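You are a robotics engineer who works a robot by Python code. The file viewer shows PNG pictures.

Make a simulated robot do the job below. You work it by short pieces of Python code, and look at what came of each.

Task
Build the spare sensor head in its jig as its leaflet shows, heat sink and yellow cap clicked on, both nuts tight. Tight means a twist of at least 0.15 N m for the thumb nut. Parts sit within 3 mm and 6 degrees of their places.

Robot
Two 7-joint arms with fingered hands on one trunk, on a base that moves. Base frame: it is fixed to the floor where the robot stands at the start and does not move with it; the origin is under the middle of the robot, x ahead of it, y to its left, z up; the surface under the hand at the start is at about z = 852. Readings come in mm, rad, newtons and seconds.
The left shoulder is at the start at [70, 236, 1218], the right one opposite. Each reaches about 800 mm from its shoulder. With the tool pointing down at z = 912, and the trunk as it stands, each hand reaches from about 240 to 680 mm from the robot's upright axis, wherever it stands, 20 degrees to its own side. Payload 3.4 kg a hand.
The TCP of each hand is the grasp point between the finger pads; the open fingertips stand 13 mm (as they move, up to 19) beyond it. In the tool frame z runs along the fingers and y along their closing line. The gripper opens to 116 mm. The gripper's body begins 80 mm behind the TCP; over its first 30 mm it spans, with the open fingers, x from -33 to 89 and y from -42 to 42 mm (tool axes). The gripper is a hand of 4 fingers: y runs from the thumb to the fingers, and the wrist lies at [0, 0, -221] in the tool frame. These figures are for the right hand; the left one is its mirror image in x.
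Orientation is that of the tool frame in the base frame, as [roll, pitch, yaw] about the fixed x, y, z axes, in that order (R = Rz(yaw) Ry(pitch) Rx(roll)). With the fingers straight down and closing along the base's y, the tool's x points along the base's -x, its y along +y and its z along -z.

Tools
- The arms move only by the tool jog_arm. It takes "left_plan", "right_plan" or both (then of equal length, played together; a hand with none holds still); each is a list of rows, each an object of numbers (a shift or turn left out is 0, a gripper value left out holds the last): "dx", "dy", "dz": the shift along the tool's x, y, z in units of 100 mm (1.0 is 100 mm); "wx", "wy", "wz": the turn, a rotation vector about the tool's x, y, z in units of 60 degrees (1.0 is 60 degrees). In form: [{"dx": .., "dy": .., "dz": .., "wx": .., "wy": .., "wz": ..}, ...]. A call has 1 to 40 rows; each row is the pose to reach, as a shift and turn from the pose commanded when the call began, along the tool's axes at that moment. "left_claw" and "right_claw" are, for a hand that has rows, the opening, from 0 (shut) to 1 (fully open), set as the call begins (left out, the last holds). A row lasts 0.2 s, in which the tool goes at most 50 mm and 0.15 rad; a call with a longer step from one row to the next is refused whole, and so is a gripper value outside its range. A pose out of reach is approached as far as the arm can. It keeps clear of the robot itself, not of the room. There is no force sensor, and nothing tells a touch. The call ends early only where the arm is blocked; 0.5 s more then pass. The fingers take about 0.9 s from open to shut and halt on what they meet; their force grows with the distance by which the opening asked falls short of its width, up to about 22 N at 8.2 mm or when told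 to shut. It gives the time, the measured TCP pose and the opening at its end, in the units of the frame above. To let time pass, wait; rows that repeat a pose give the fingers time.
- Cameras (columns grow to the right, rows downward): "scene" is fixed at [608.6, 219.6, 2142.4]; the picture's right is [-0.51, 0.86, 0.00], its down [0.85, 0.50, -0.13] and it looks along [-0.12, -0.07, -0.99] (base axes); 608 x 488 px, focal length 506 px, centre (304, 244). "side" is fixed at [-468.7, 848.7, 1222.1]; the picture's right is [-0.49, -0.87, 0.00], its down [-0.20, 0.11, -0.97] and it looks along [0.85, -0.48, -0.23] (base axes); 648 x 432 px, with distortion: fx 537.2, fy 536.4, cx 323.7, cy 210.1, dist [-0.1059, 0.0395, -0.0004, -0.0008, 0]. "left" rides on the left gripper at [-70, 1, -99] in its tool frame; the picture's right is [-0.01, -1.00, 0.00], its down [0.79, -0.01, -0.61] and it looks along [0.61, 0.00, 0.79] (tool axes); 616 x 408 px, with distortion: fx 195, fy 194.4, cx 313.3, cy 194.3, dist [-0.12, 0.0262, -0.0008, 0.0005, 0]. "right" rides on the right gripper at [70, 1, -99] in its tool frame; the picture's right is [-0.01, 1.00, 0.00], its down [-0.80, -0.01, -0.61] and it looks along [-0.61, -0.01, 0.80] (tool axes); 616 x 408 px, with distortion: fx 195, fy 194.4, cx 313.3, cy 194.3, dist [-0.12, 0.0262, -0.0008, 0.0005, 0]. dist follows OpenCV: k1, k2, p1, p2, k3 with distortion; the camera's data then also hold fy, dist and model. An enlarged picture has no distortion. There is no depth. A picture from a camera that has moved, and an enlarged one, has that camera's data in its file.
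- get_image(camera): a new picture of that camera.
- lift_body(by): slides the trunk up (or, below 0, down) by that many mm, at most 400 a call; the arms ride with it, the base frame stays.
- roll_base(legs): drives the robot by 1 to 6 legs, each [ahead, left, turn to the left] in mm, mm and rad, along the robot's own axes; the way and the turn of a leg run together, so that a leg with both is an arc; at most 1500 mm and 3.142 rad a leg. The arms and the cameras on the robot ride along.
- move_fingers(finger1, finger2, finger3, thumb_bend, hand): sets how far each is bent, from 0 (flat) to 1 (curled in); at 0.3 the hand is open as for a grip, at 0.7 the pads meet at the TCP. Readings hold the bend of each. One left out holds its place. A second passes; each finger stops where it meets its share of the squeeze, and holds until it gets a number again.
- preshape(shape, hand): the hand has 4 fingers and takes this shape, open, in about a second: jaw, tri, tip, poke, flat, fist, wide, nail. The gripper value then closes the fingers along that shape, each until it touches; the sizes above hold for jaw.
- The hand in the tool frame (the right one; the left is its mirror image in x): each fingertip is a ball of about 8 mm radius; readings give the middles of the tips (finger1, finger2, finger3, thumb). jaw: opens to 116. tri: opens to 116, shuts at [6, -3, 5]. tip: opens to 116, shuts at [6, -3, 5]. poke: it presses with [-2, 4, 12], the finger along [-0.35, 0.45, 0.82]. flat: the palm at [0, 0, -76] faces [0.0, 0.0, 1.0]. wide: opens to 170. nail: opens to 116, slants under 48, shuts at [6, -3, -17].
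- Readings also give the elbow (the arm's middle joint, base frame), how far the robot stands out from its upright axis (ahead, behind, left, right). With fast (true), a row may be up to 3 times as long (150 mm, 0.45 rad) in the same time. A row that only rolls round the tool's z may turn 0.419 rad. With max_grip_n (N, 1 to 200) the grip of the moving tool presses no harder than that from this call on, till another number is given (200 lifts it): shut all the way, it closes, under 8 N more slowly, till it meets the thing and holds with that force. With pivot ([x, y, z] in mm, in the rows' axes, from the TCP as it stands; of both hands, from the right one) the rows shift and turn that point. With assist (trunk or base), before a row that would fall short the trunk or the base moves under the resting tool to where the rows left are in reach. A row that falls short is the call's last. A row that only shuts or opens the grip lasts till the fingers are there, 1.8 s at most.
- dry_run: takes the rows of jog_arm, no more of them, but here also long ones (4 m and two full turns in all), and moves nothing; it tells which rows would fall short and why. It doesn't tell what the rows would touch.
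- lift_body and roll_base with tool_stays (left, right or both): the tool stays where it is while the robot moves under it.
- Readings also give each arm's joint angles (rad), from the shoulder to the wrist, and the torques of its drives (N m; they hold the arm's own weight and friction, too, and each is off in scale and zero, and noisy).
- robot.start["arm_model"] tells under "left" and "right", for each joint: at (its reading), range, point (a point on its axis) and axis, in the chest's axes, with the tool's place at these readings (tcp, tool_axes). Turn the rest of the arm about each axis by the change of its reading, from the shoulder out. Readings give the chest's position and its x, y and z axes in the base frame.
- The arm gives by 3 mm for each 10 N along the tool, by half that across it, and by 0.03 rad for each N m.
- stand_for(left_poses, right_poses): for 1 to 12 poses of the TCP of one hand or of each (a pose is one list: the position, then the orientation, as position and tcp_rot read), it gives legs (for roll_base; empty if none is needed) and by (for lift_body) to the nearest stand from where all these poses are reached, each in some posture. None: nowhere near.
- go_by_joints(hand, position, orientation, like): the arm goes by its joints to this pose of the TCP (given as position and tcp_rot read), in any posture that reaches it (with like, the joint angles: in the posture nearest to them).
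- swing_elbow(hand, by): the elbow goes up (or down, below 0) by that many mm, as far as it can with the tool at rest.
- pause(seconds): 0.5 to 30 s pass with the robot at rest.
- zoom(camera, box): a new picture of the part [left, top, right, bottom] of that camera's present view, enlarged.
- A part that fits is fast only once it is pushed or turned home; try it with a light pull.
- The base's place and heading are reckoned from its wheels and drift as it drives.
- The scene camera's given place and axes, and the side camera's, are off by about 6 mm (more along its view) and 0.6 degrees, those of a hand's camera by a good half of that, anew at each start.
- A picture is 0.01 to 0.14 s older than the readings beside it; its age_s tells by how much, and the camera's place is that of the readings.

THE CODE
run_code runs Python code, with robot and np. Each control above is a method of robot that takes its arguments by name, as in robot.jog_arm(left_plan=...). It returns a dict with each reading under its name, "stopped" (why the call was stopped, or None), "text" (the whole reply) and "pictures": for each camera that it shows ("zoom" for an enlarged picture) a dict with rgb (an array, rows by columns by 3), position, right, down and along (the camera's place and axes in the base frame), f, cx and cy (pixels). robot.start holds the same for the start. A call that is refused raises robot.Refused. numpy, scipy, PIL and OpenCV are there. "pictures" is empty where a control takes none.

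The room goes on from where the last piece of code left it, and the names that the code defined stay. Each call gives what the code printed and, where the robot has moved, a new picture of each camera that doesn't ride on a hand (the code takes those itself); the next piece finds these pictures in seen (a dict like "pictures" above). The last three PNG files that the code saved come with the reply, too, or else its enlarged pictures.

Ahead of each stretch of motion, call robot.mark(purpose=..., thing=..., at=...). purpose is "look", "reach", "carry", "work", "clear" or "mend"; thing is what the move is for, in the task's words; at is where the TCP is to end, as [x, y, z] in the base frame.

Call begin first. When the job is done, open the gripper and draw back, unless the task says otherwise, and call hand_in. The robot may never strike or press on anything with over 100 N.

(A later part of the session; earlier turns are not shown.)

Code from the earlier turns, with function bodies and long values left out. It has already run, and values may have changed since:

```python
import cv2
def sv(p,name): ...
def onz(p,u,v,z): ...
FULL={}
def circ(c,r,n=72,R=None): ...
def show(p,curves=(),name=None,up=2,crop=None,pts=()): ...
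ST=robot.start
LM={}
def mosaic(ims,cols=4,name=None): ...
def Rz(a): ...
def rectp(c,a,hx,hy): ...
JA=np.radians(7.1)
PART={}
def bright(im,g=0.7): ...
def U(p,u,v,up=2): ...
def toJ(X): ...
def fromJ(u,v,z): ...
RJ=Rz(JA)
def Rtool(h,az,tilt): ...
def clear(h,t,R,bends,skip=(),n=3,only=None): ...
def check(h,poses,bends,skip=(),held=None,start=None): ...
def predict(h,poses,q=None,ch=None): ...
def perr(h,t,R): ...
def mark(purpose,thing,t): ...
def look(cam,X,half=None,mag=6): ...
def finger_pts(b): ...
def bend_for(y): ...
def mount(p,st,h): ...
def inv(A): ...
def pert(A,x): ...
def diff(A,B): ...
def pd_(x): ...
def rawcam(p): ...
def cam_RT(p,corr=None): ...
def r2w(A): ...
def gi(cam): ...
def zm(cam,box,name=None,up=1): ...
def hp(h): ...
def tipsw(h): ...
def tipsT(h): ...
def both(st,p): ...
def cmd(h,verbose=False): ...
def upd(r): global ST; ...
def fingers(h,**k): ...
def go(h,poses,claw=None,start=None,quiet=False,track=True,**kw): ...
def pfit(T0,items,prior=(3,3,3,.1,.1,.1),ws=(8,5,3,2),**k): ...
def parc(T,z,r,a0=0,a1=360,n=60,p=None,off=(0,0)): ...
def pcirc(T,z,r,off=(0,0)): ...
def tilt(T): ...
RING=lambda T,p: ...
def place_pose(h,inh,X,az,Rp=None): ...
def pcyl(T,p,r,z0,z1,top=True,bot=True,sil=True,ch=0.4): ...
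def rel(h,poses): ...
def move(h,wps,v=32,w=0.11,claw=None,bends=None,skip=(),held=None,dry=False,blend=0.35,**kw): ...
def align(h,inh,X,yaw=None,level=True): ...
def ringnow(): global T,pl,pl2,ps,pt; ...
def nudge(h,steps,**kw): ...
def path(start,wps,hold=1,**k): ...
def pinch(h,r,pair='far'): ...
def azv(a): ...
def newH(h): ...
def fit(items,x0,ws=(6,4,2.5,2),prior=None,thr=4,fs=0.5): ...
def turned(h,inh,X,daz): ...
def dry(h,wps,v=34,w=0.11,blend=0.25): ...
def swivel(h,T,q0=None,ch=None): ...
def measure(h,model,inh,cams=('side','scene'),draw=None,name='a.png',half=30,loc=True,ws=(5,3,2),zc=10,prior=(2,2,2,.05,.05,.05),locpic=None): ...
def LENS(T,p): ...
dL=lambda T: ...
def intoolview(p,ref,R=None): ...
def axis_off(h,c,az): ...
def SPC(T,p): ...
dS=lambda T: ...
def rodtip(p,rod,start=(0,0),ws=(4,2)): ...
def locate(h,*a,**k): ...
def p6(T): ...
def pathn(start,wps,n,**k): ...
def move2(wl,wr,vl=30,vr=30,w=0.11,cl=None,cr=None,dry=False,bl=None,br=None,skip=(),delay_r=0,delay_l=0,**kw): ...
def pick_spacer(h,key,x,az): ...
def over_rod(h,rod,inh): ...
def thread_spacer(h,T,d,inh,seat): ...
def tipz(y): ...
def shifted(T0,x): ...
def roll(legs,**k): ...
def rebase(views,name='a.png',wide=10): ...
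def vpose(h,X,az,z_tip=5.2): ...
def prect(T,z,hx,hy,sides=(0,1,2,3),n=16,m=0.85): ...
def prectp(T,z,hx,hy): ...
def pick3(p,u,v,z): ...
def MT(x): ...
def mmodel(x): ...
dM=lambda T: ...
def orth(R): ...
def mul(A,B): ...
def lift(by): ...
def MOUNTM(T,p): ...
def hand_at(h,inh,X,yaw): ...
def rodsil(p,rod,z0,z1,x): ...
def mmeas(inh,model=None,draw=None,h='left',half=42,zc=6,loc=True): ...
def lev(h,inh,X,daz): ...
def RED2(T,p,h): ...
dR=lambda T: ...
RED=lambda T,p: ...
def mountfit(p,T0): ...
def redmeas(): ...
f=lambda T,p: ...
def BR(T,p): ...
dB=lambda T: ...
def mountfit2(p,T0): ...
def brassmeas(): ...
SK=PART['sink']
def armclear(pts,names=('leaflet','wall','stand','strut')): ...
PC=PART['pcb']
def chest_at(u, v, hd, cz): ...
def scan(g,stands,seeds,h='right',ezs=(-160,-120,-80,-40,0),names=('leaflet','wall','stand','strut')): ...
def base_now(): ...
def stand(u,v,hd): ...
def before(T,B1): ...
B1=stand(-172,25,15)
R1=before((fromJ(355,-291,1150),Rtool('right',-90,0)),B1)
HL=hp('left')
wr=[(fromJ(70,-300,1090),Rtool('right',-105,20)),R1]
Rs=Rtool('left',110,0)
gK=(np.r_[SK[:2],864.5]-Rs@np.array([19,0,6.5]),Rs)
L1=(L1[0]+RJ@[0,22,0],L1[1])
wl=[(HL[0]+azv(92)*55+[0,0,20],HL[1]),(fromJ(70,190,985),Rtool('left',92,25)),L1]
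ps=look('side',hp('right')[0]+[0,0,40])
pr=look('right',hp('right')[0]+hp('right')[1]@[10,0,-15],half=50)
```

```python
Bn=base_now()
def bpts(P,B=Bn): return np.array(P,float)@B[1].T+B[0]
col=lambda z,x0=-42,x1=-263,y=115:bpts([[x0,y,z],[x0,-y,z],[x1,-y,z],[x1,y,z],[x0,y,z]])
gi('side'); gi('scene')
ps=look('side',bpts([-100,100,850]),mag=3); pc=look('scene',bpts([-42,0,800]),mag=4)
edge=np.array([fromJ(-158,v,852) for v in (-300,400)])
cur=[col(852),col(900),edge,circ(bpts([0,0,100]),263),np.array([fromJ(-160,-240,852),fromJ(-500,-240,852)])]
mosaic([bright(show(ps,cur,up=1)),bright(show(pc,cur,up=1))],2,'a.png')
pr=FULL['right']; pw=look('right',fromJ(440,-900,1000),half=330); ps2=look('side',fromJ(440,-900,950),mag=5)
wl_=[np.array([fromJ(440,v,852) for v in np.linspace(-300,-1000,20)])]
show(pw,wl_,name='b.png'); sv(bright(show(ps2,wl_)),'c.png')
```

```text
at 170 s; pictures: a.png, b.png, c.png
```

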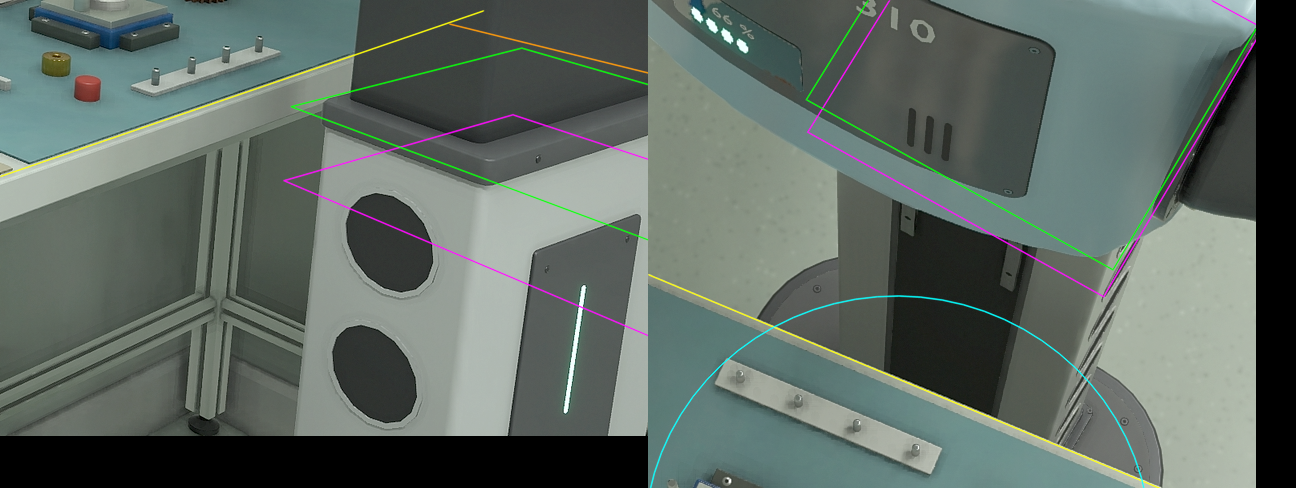

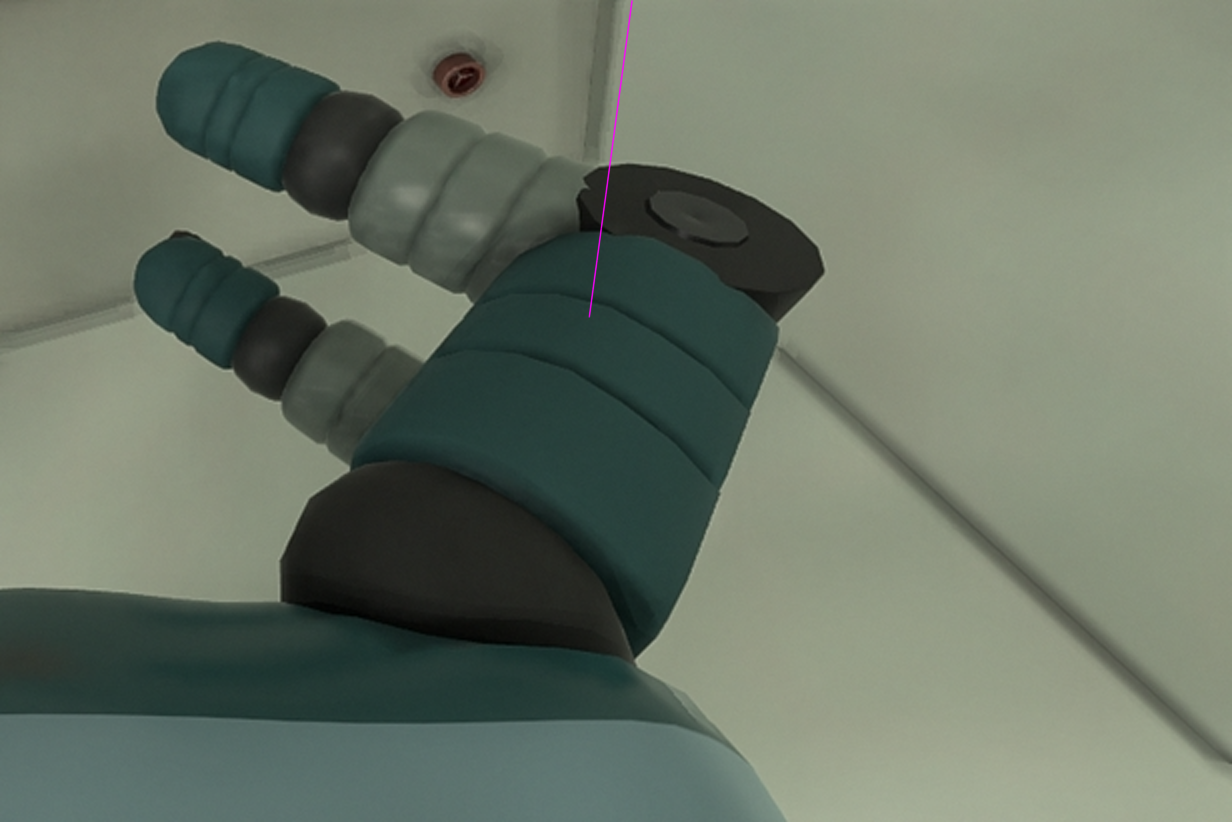

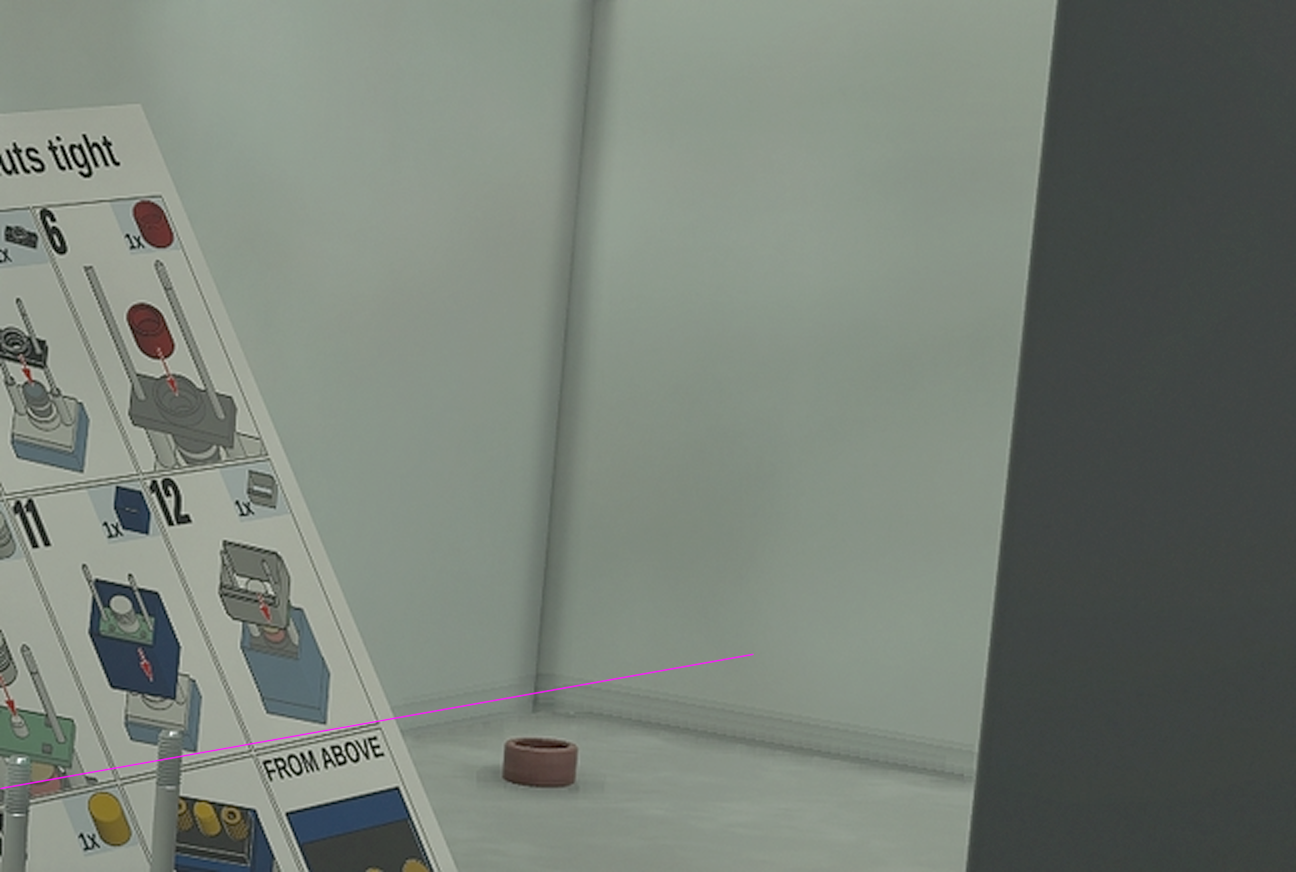

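```python
print('corner from side',toJ(pick3(ps2,535,712,852)))
lines=[np.array([fromJ(u,v,852) for v in np.linspace(-600,-100,20)]) for u in (420,430,440)]
pc=look('scene',fromJ(415,-300,852)); show(pc,[l[5:10] for l in lines],name='a.png')
pw=look('right',fromJ(420,-480,852),half=120); show(pw,[l[:6] for l in lines],name='b.png')
pl=look('left',fromJ(420,210,852),half=110); show(pl,[np.array([fromJ(u,v,852) for v in np.linspace(150,220,20)]) for u in (420,430,440)],name='c.png');
```

```text
corner from side [ 414.74 -807.89  852.  ]
at 170 s; pictures: a.png, b.png, c.png
```

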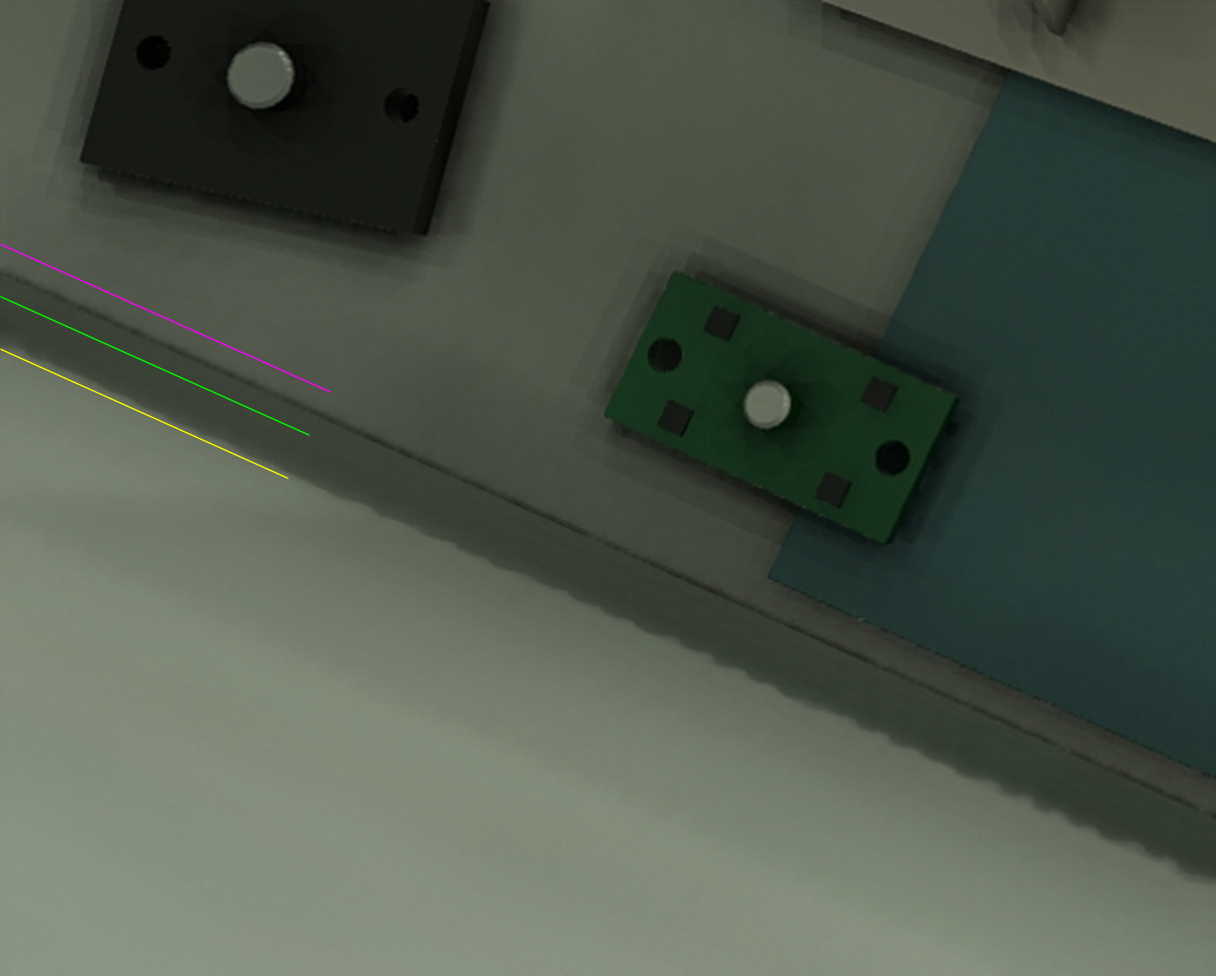

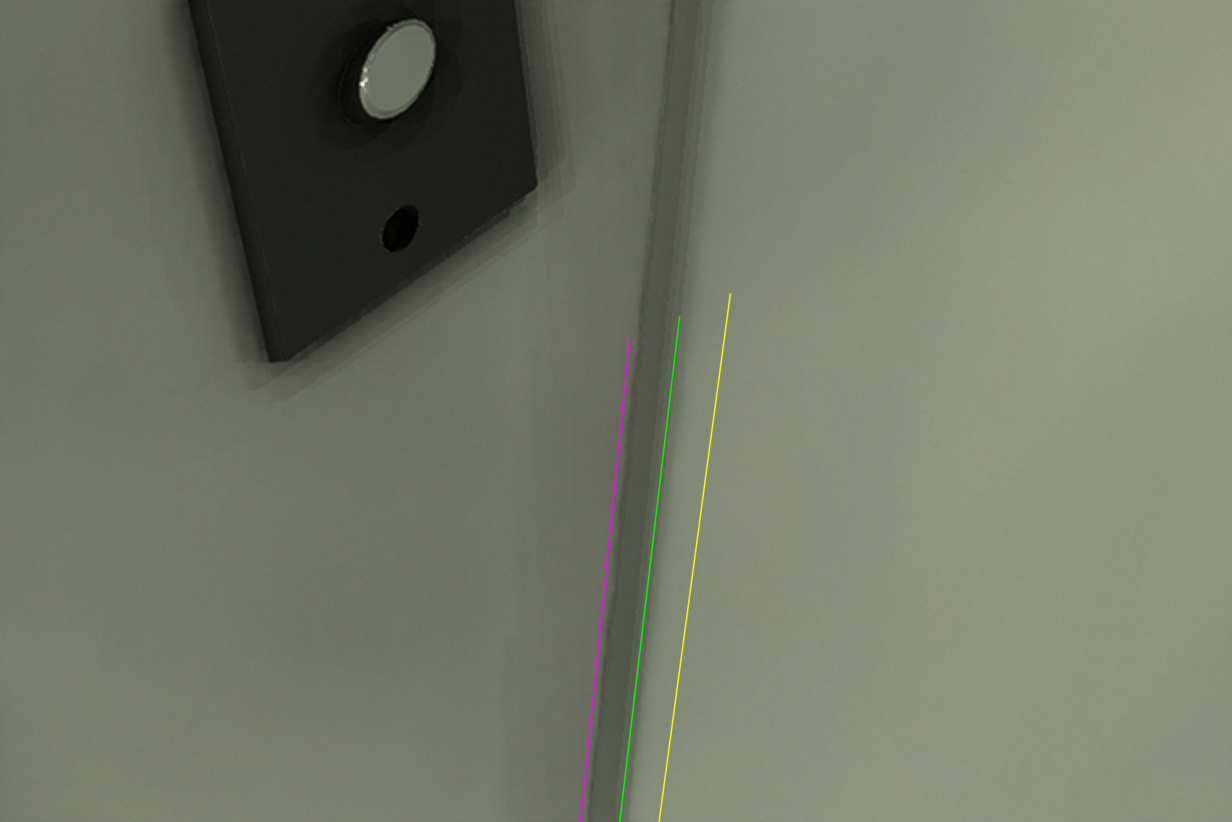

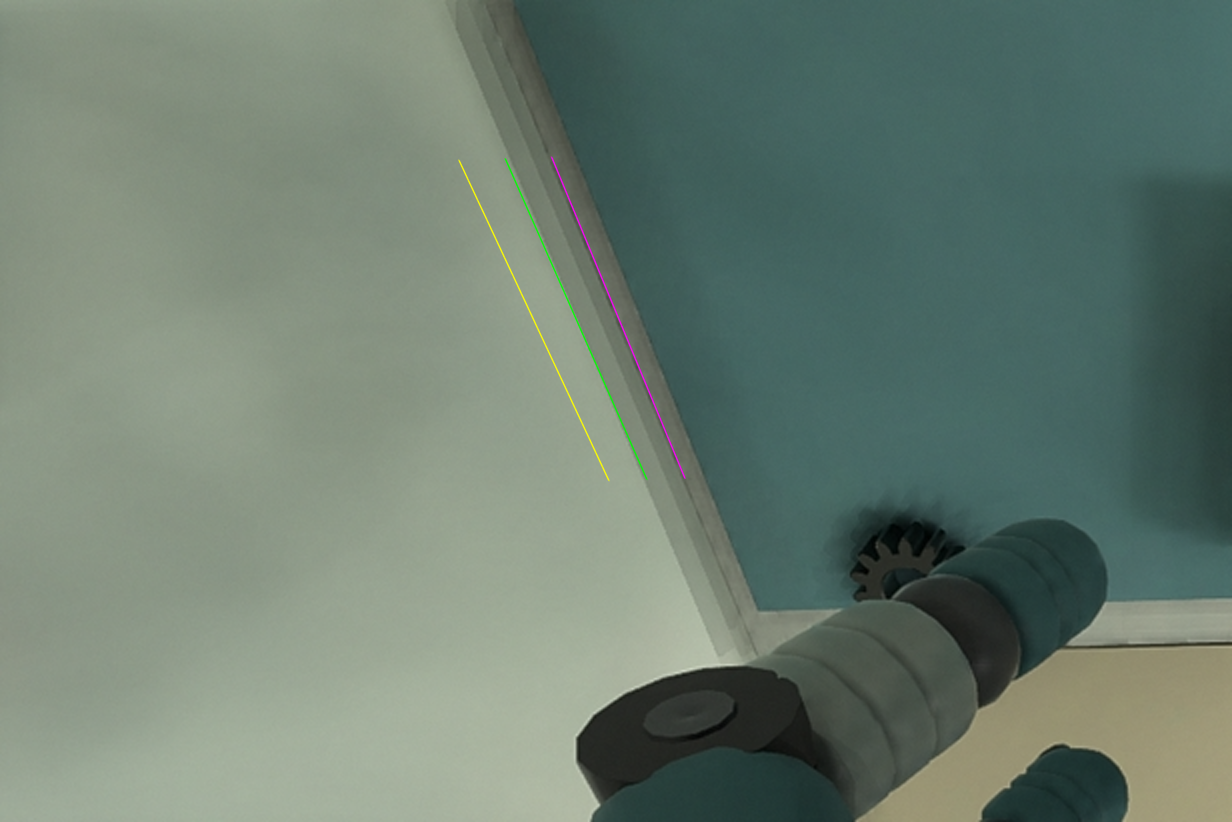

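```python
pc=zm('scene',[490,405,608,488]); pc['cam']='scene'
ps3=zm('side',[330,340,520,432]); ps3['cam']='side'
sv(cv2.resize(bright(pc['rgb']),None,fx=2,fy=2,interpolation=cv2.INTER_CUBIC),'a.png'); sv(cv2.resize(bright(ps3['rgb'],.5),None,fx=2,fy=2,interpolation=cv2.INTER_CUBIC),'b.png')
ps4=zm('side',[40,235,160,315]); ps4['cam']='side'; sv(cv2.resize(bright(ps4['rgb']),None,fx=2,fy=2,interpolation=cv2.INTER_CUBIC),'c.png')
```

```text
at 170 s; pictures: a.png, b.png, c.png
```

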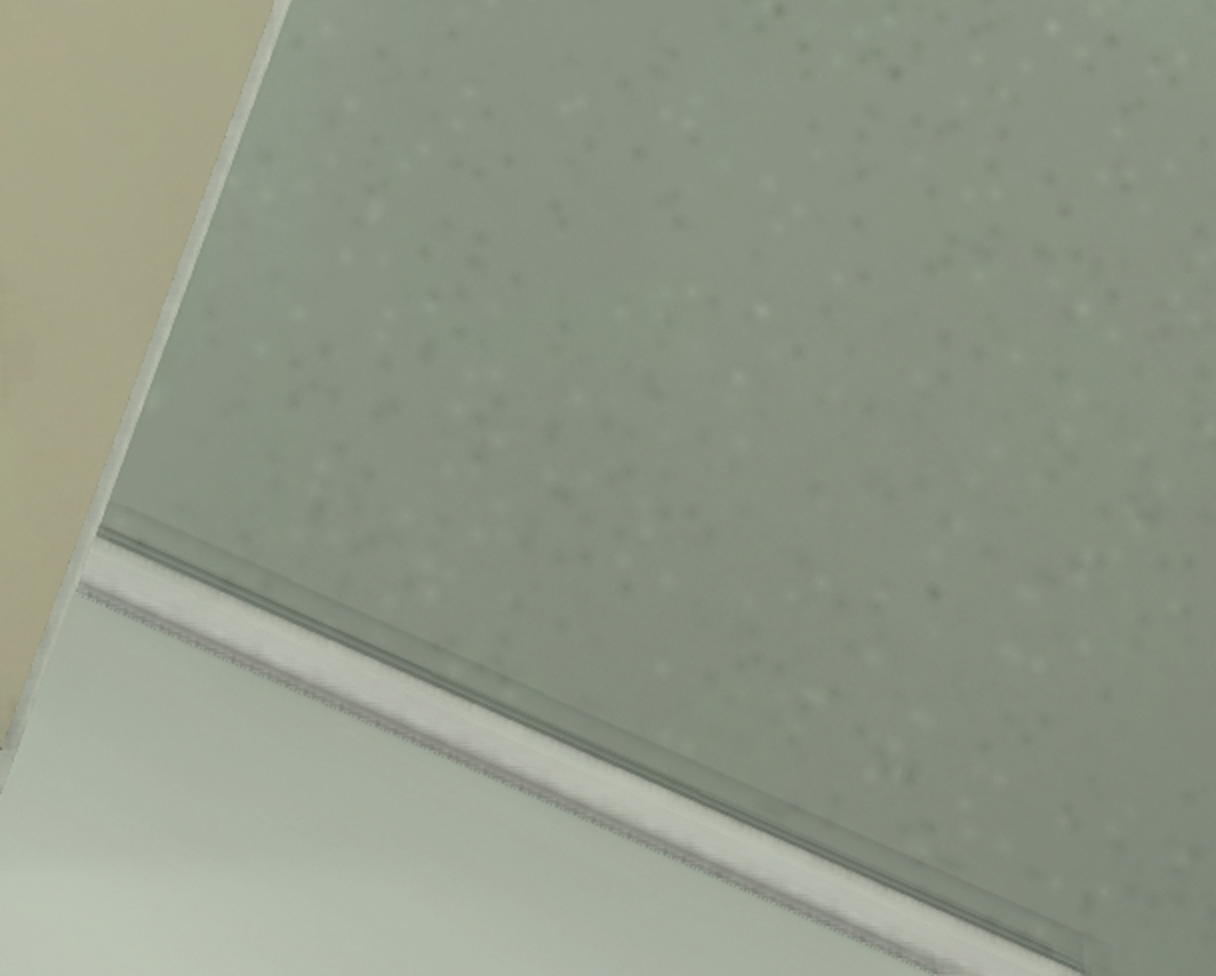

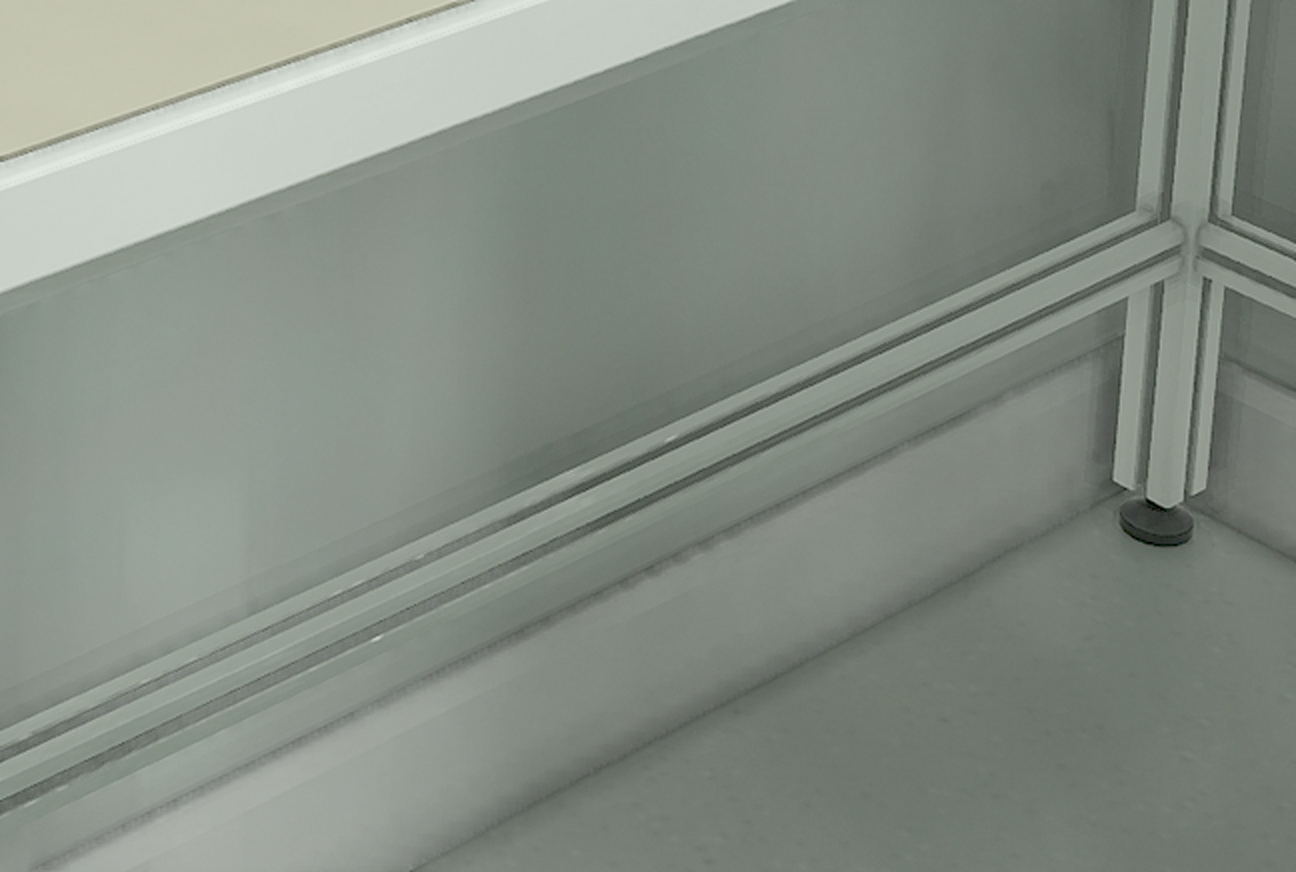

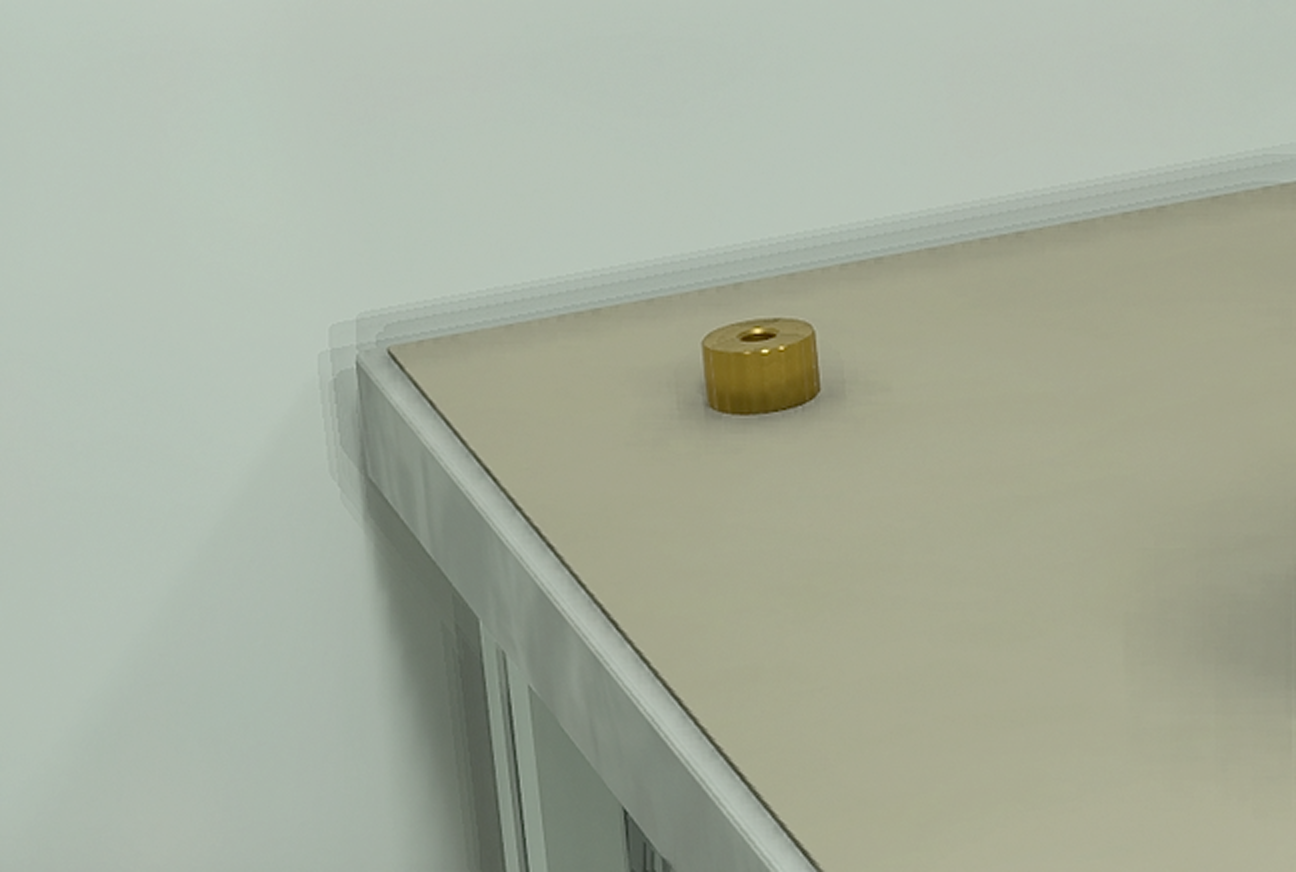

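```python
def uz_line(p,u,v):
    a=toJ(pick3(p,u,v,0)); b=toJ(pick3(p,u,v,200)); return a,b
for nm,A,B_ in (('top at wall',(500,779),(640,577)),('floor',(500,712),(800,665))):
    a0,a1=uz_line(pc,*A); b0,b1=uz_line(ps3,*B_)
    s=(b0[0]-a0[0])/((a1[0]-a0[0])-(b1[0]-b0[0])); print(nm,'u',a0[0]+s*(a1[0]-a0[0]),'z',200*s,a0,b0)
print('table corner',toJ(pick3(ps4,357,356,850)), 'scene table edge',[toJ(onz(FULL['scene'],*uv,852)) for uv in ((0,251),(490,469))])
X=pick3(ps2,590,100,1000); c0=toJ(cam_RT(ps2)[1]); d=toJ(X)-c0
for u in (425,435,440,445): print(u,c0+d*(u-c0[0])/d[0])
print('right skirting floor',toJ(pick3(ps3,1280,550,0)))
```

```text
top at wall u 441.7543602973756 z 92.62835322387969 [ 450.22 1305.97    0.  ] [ 538.92 -496.82    0.  ]
floor u 426.9317472534153 z -3.713275731808615 [ 426.63 1297.42    0.  ] [ 423.39 -505.55    0.  ]
table corner [418.32 762.13 850.  ] scene table edge [array([ 423.6, -595.4,  852. ]), array([420.02, 759.19, 852.  ])]
425 [ 425.   -825.   1090.55]
435 [ 435.   -840.29 1089.42]
440 [ 440.   -847.93 1088.86]
445 [ 445.   -855.57 1088.3 ]
right skirting floor [ 328.53 -831.79    0.  ]
at 170 s; pictures: none, as the robot has not moved
```

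```python
pc=look('scene',bpts([-42,0,800]),mag=4)
P=[(112,320),(125,295),(150,270),(186,257),(450,368),(480,385),(505,420),(515,460),(512,485)]
Bi=inv(Bn)
for z in (100,200,280):
    Q=np.array([Bi[0]+Bi[1]@onz(pc,u,v,z) for u,v in P])[:,:2]; print(z,Q.round(0).tolist(),np.linalg.norm(Q,axis=1).round(0))
    print('   v after move',[round(toJ(bpts([*q,0],B1))[1]) for q in Q[:4]])
pr=look('right',fromJ(-200,-240,500),half=400); show(pr,[np.array([fromJ(-160,-240,852),fromJ(-400,-240,852)]),np.array([fromJ(-180,-260,852),fromJ(-180,-260,0)])],name='a.png')
sv(bright(show(pc,[np.array([fromJ(-160,-240,852),fromJ(-400,-240,852)])])),'b.png')
```

```text
100 [[-131.0, -243.0], [-162.0, -245.0], [-199.0, -237.0], [-230.0, -211.0], [-265.0, 90.0], [-265.0, 126.0], [-245.0, 168.0], [-213.0, 198.0], [-188.0, 208.0]] [276. 294. 309. 313. 280. 294. 297. 291. 280.]
   v after move [-244, -254, -255, -239]
200 [[-102.0, -221.0], [-131.0, -223.0], [-166.0, -215.0], [-196.0, -190.0], [-230.0, 96.0], [-230.0, 131.0], [-211.0, 170.0], [-180.0, 199.0], [-156.0, 208.0]] [243. 259. 272. 273. 249. 264. 271. 268. 260.]
   v after move [-215, -224, -225, -210]
280 [[-79.0, -203.0], [-107.0, -205.0], [-140.0, -197.0], [-169.0, -174.0], [-201.0, 101.0], [-201.0, 134.0], [-183.0, 172.0], [-153.0, 199.0], [-130.0, 209.0]] [218. 231. 242. 242. 225. 242. 251. 251. 246.]
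   v after move [-191, -201, -202, -186]
at 170 s; pictures: a.png, b.png
```

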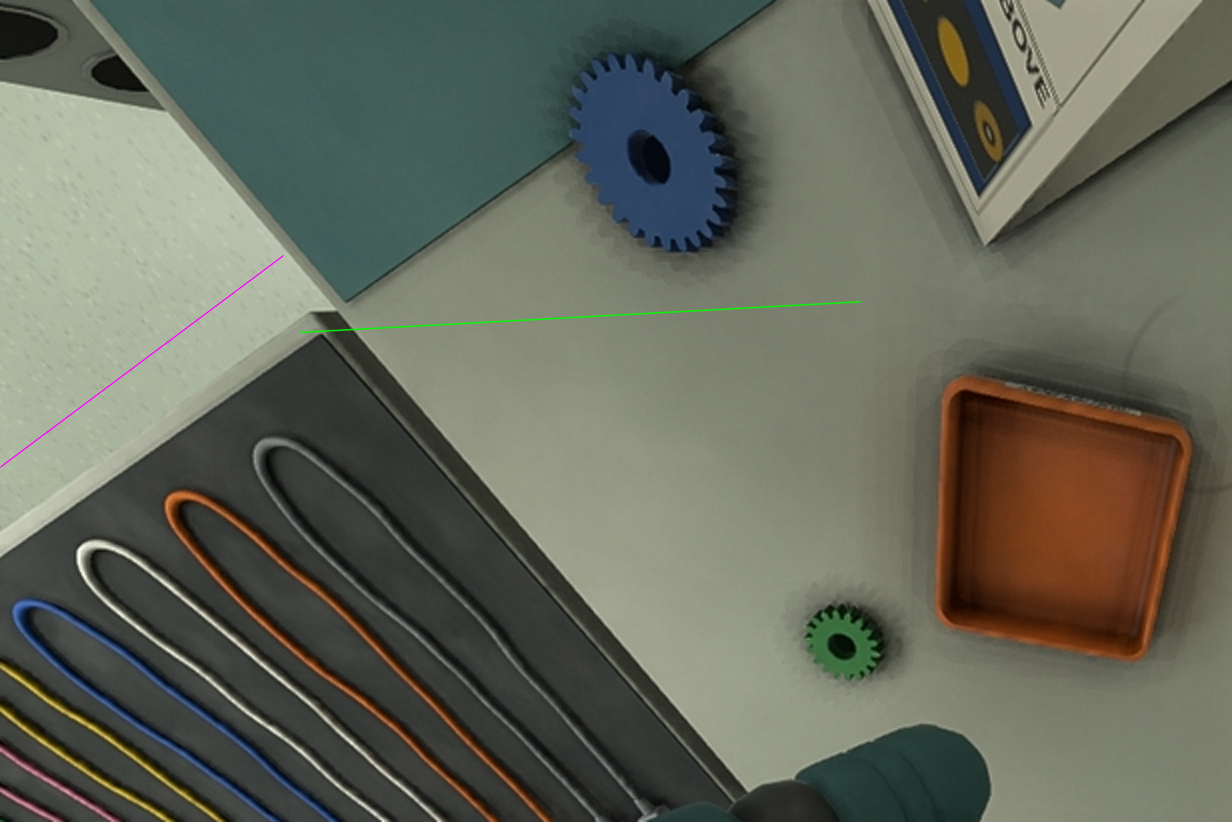

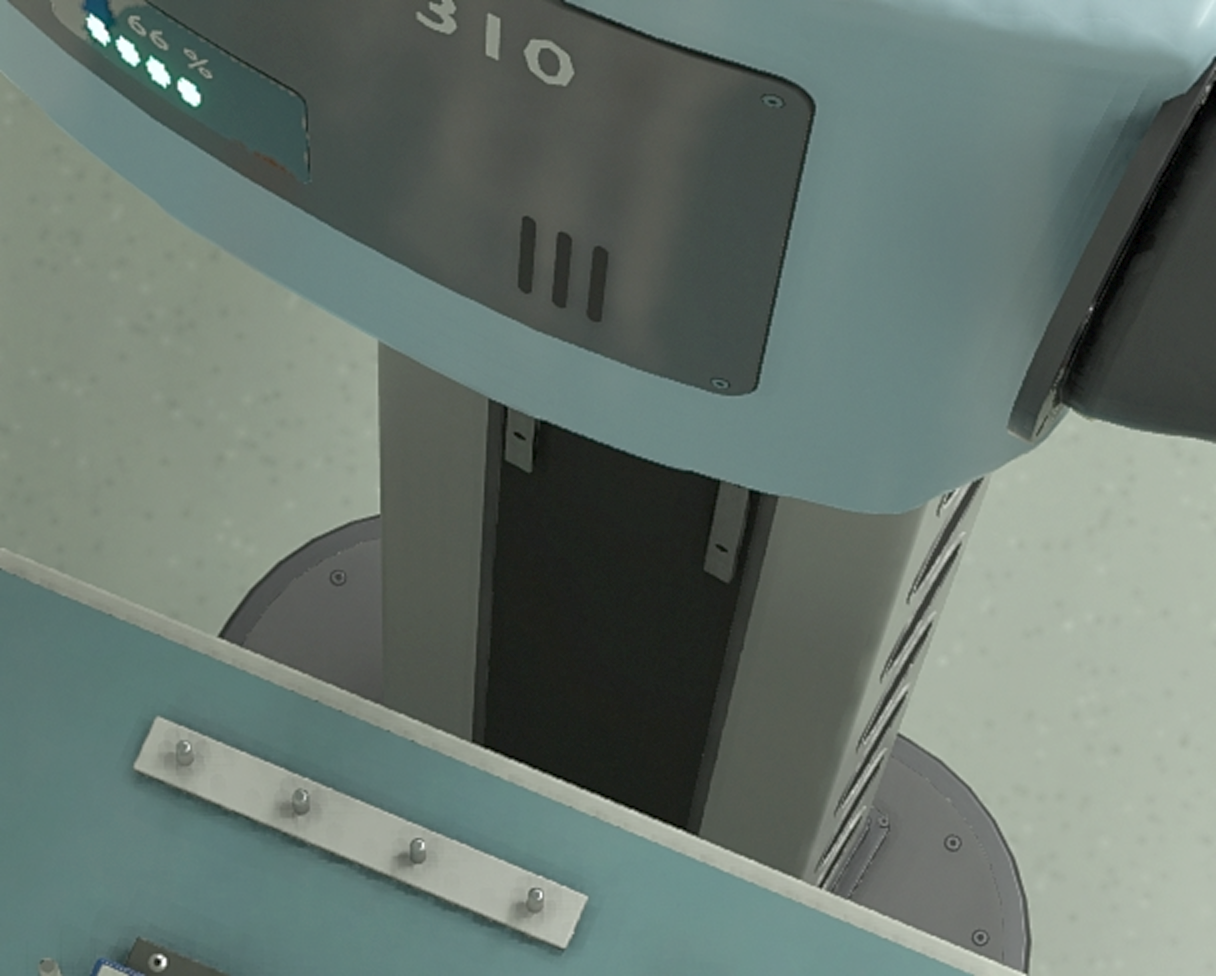

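```python
def leg_to(B1):
    D=mul(inv(base_now()),B1); th=np.arctan2(D[1][1,0],D[1][0,0]); a=Rz(-th/2)@D[0]/(np.sinc(th/2/np.pi)); return [float(a[0]),float(a[1]),float(th)]
B1=stand(-173,25,14); lg=leg_to(B1); print(lg)
aft=lambda T:mul(B1,mul(inv(base_now()),T))
print(toJ(aft(hp('right'))[0]),toJ(aft(hp('left'))[0]))
mark('reach','circuit board',aft(hp('right'))[0])
r=roll([lg]); print(r['stopped'],toJ(base_now()[0]),np.degrees(np.arctan2(base_now()[1][1,0],base_now()[1][0,0])-JA))
gi('left'); gi('right'); print(toJ(hp('right')[0]),toJ(hp('left')[0]))
print({k:toJ(v).round(0).tolist() for k,v in LM.items()})
show(FULL['left'],[LM[k] for k in LM]+[circ(SK[:3],13.6)],name='a.png'); show(FULL['right'],[rectp([*PC[:3]],PC[3],PC[4],PC[5]),rectp([*PART['plate'][:3]],PART['plate'][3],26,37)],name='b.png');
```

```text
[63.626009967317, -17.771123634080194, 0.36506520418574373]
[ 349.19 -298.72 1150.19] [243.08 367.88 981.73]
base [142.4   0.2   0. ] -> [210.5, -4.3, 0.366] t 172.1
None [-170.22   25.86    0.  ] 13.881672516324132
[ 350.07 -300.61 1149.75] [246.89 365.35 982.22]
{'jf_l': [46.0, 20.0, 863.0], 'jf_r': [46.0, -20.0, 863.0], 'jl_f': [20.0, 46.0, 863.0], 'jl_n': [-20.0, 46.0, 863.0], 'jn_l': [-46.0, 20.0, 863.0], 'jn_r': [-46.0, -20.0, 863.0], 'jr_f': [20.0, -46.0, 863.0], 'jr_n': [-20.0, -46.0, 863.0], 'rodL': [-0.0, 27.0, 996.0], 'rodR': [-0.0, -27.0, 996.0], 'g_fl': [62.0, 661.0, 869.0], 'g_fr': [62.0, 371.0, 869.0], 'g_nl': [-32.0, 661.0, 869.0], 'g_nr': [-32.0, 371.0, 869.0]}
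at 172 s; pictures: scene, side, a.png, b.png
```

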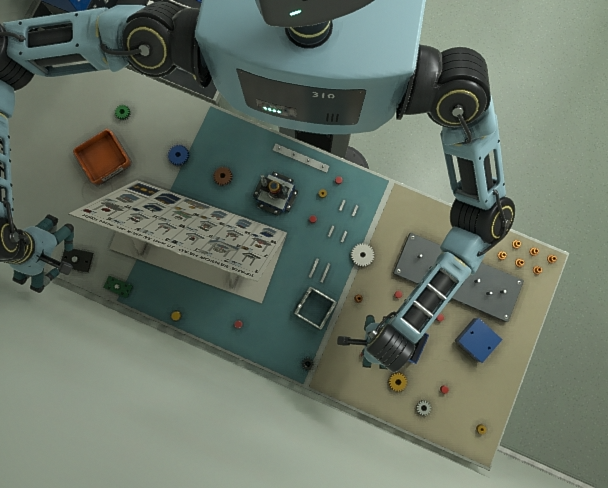

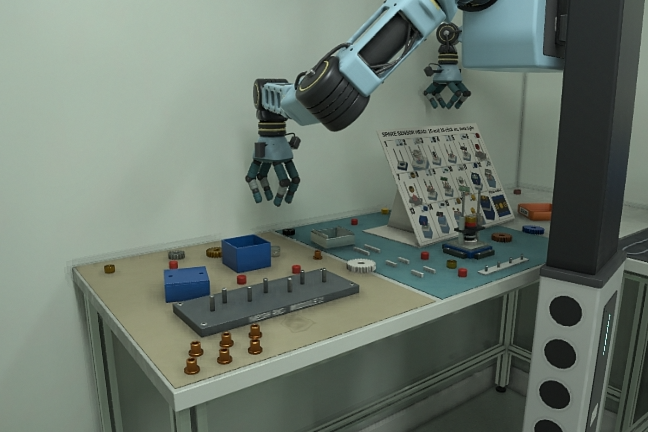

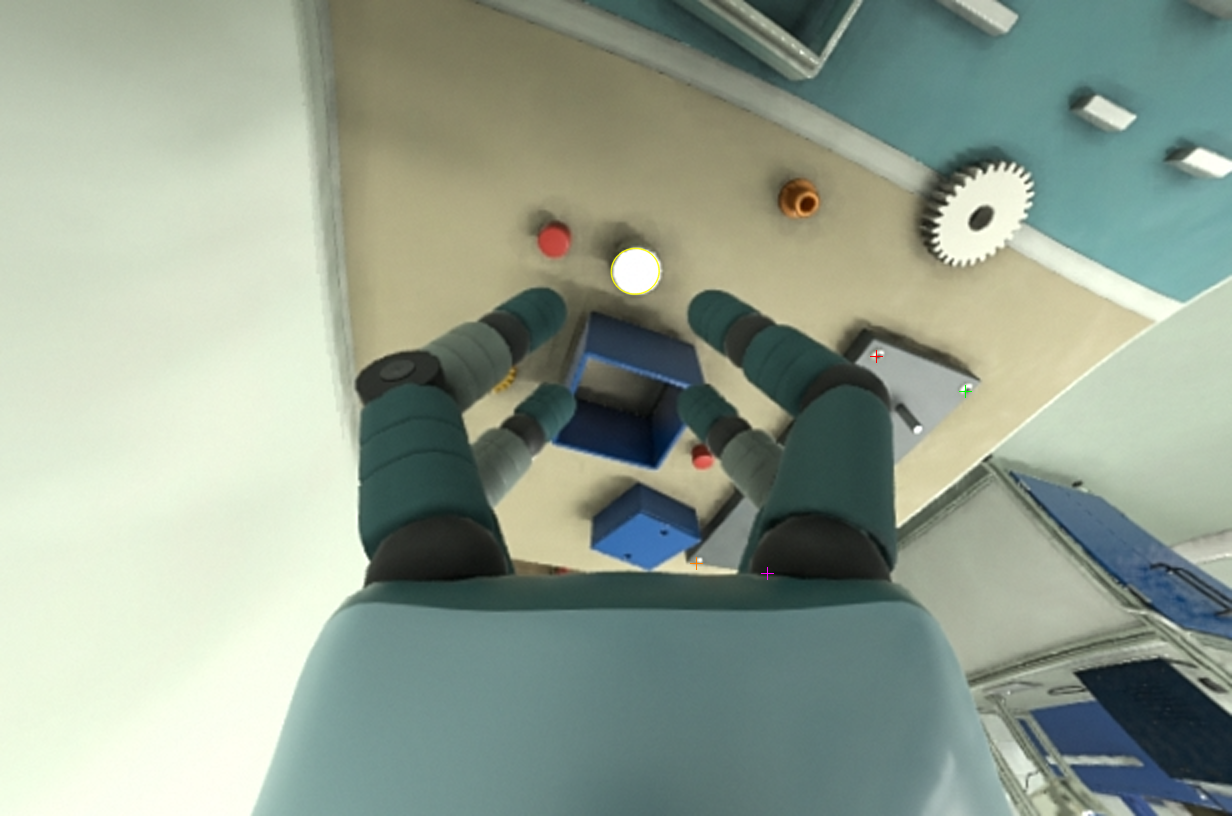

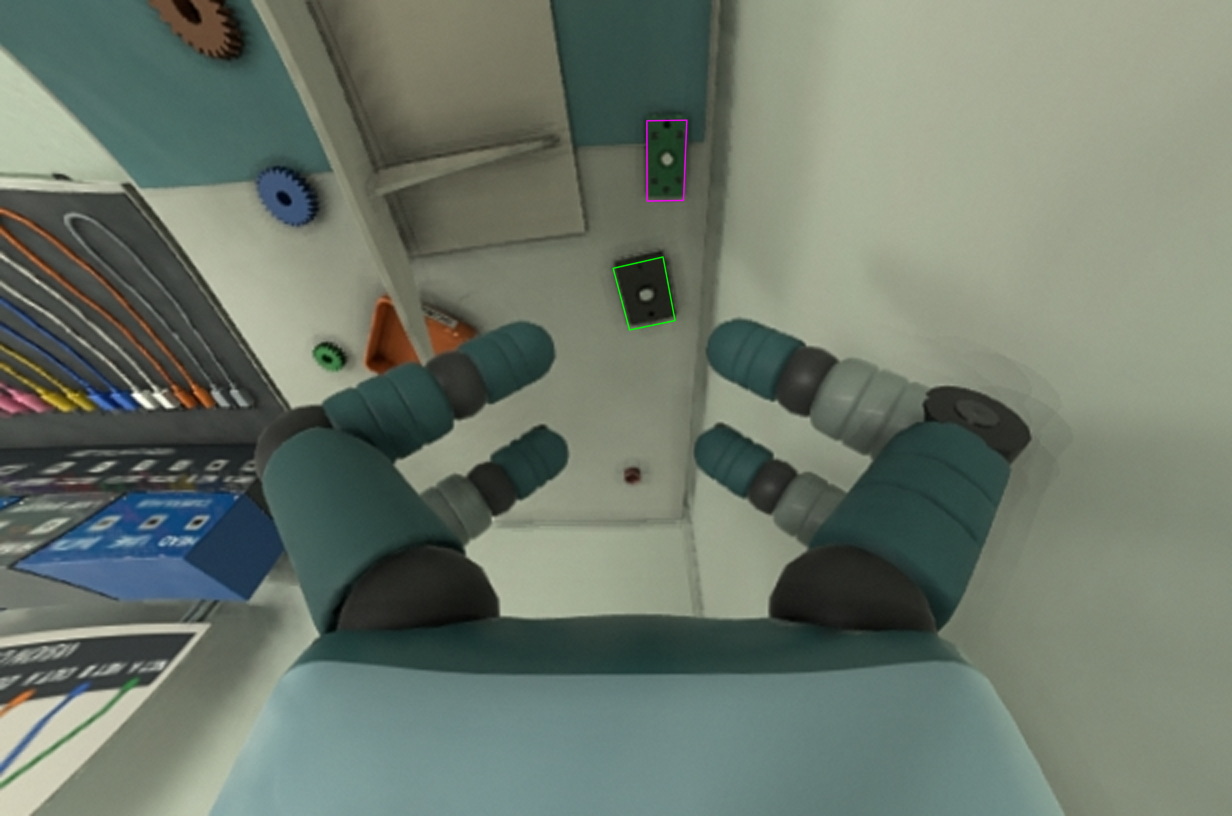

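```python
pr=FULL['right']
pz=look('right',fromJ(441,-848,900),half=120); show(pz,[np.array([fromJ(u,-848,z) for z in (852,1000)]) for u in (431,441,451)],name='a.png')
H=hp('right'); Hi=inv(H)
def intoolx(p,u,v,x,H):
    c=cam_RT(p)[1]; d=onz(p,u,v,c[2]-100)-c; Hi=inv(H); c=Hi[0]+Hi[1]@c; d=Hi[1]@d; return c+d*(x-c[0])/d[0]
print('knuckle',[intoolx(pr,*U(pr,u,v),x,H).round(1) for u,v,x in ((975,412,30),(1030,435,29))])
print(toJ(ST['right_elbow']),ST['right_joint angles'],ST['chest position'])
Rv=Rtool('right',-90,0)
q=np.array(ST['right_joint angles'])
for z in (1080,1020,960,920,880,866,847):
    for t in np.linspace(0,1,5)[1:]:
        pass
    q,e,pts=predict('right',path(H,[(fromJ(358,-275,z),Rv)],v=10))
    print(z,q.round(2),round(e,1),toJ(r2w((pts[3],np.eye(3)))[0]).round(0),armclear(pts))
```

```text
knuckle [array([ 30. ,  58.8, -52.3]), array([ 29. ,  66.1, -57.2])]
[  71.2  -432.82 1378.  ] [0.787, 1.422, -0.817, 1.765, -1.679, 1.567, -2.581] [211.3, -4.8, 1405.3]
1080 [ 0.73  1.28 -0.89  1.69 -1.81  1.46 -2.55] 0.0 [  92. -418. 1341.] [(233, 'leaflet'), (37, 'wall')]
1020 [ 0.66  1.21 -0.95  1.59 -1.87  1.34 -2.58] 0.0 [  96. -409. 1321.] [(213, 'leaflet'), (37, 'wall')]
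960 [ 0.61  1.11 -0.99  1.45 -1.93  1.22 -2.61] 0.0 [ 101. -394. 1295.] [(187, 'leaflet'), (37, 'wall')]
920 [ 0.59  1.02 -1.02  1.33 -1.96  1.14 -2.65] 0.0 [ 106. -379. 1277.] [(169, 'leaflet'), (18, 'leaflet')]
880 [ 0.57  0.93 -1.04  1.17 -1.98  1.07 -2.71] 0.0 [ 110. -360. 1257.] [(149, 'leaflet'), (-11, 'leaflet')]
866 [ 0.57  0.89 -1.05  1.11 -1.98  1.04 -2.73] 0.0 [ 112. -352. 1250.] [(143, 'leaflet'), (-20, 'leaflet')]
847 [ 0.57  0.83 -1.06  1.01 -1.98  1.   -2.78] 0.0 [ 115. -340. 1241.] [(134, 'leaflet'), (-33, 'leaflet')]
at 172 s; pictures: a.png
```

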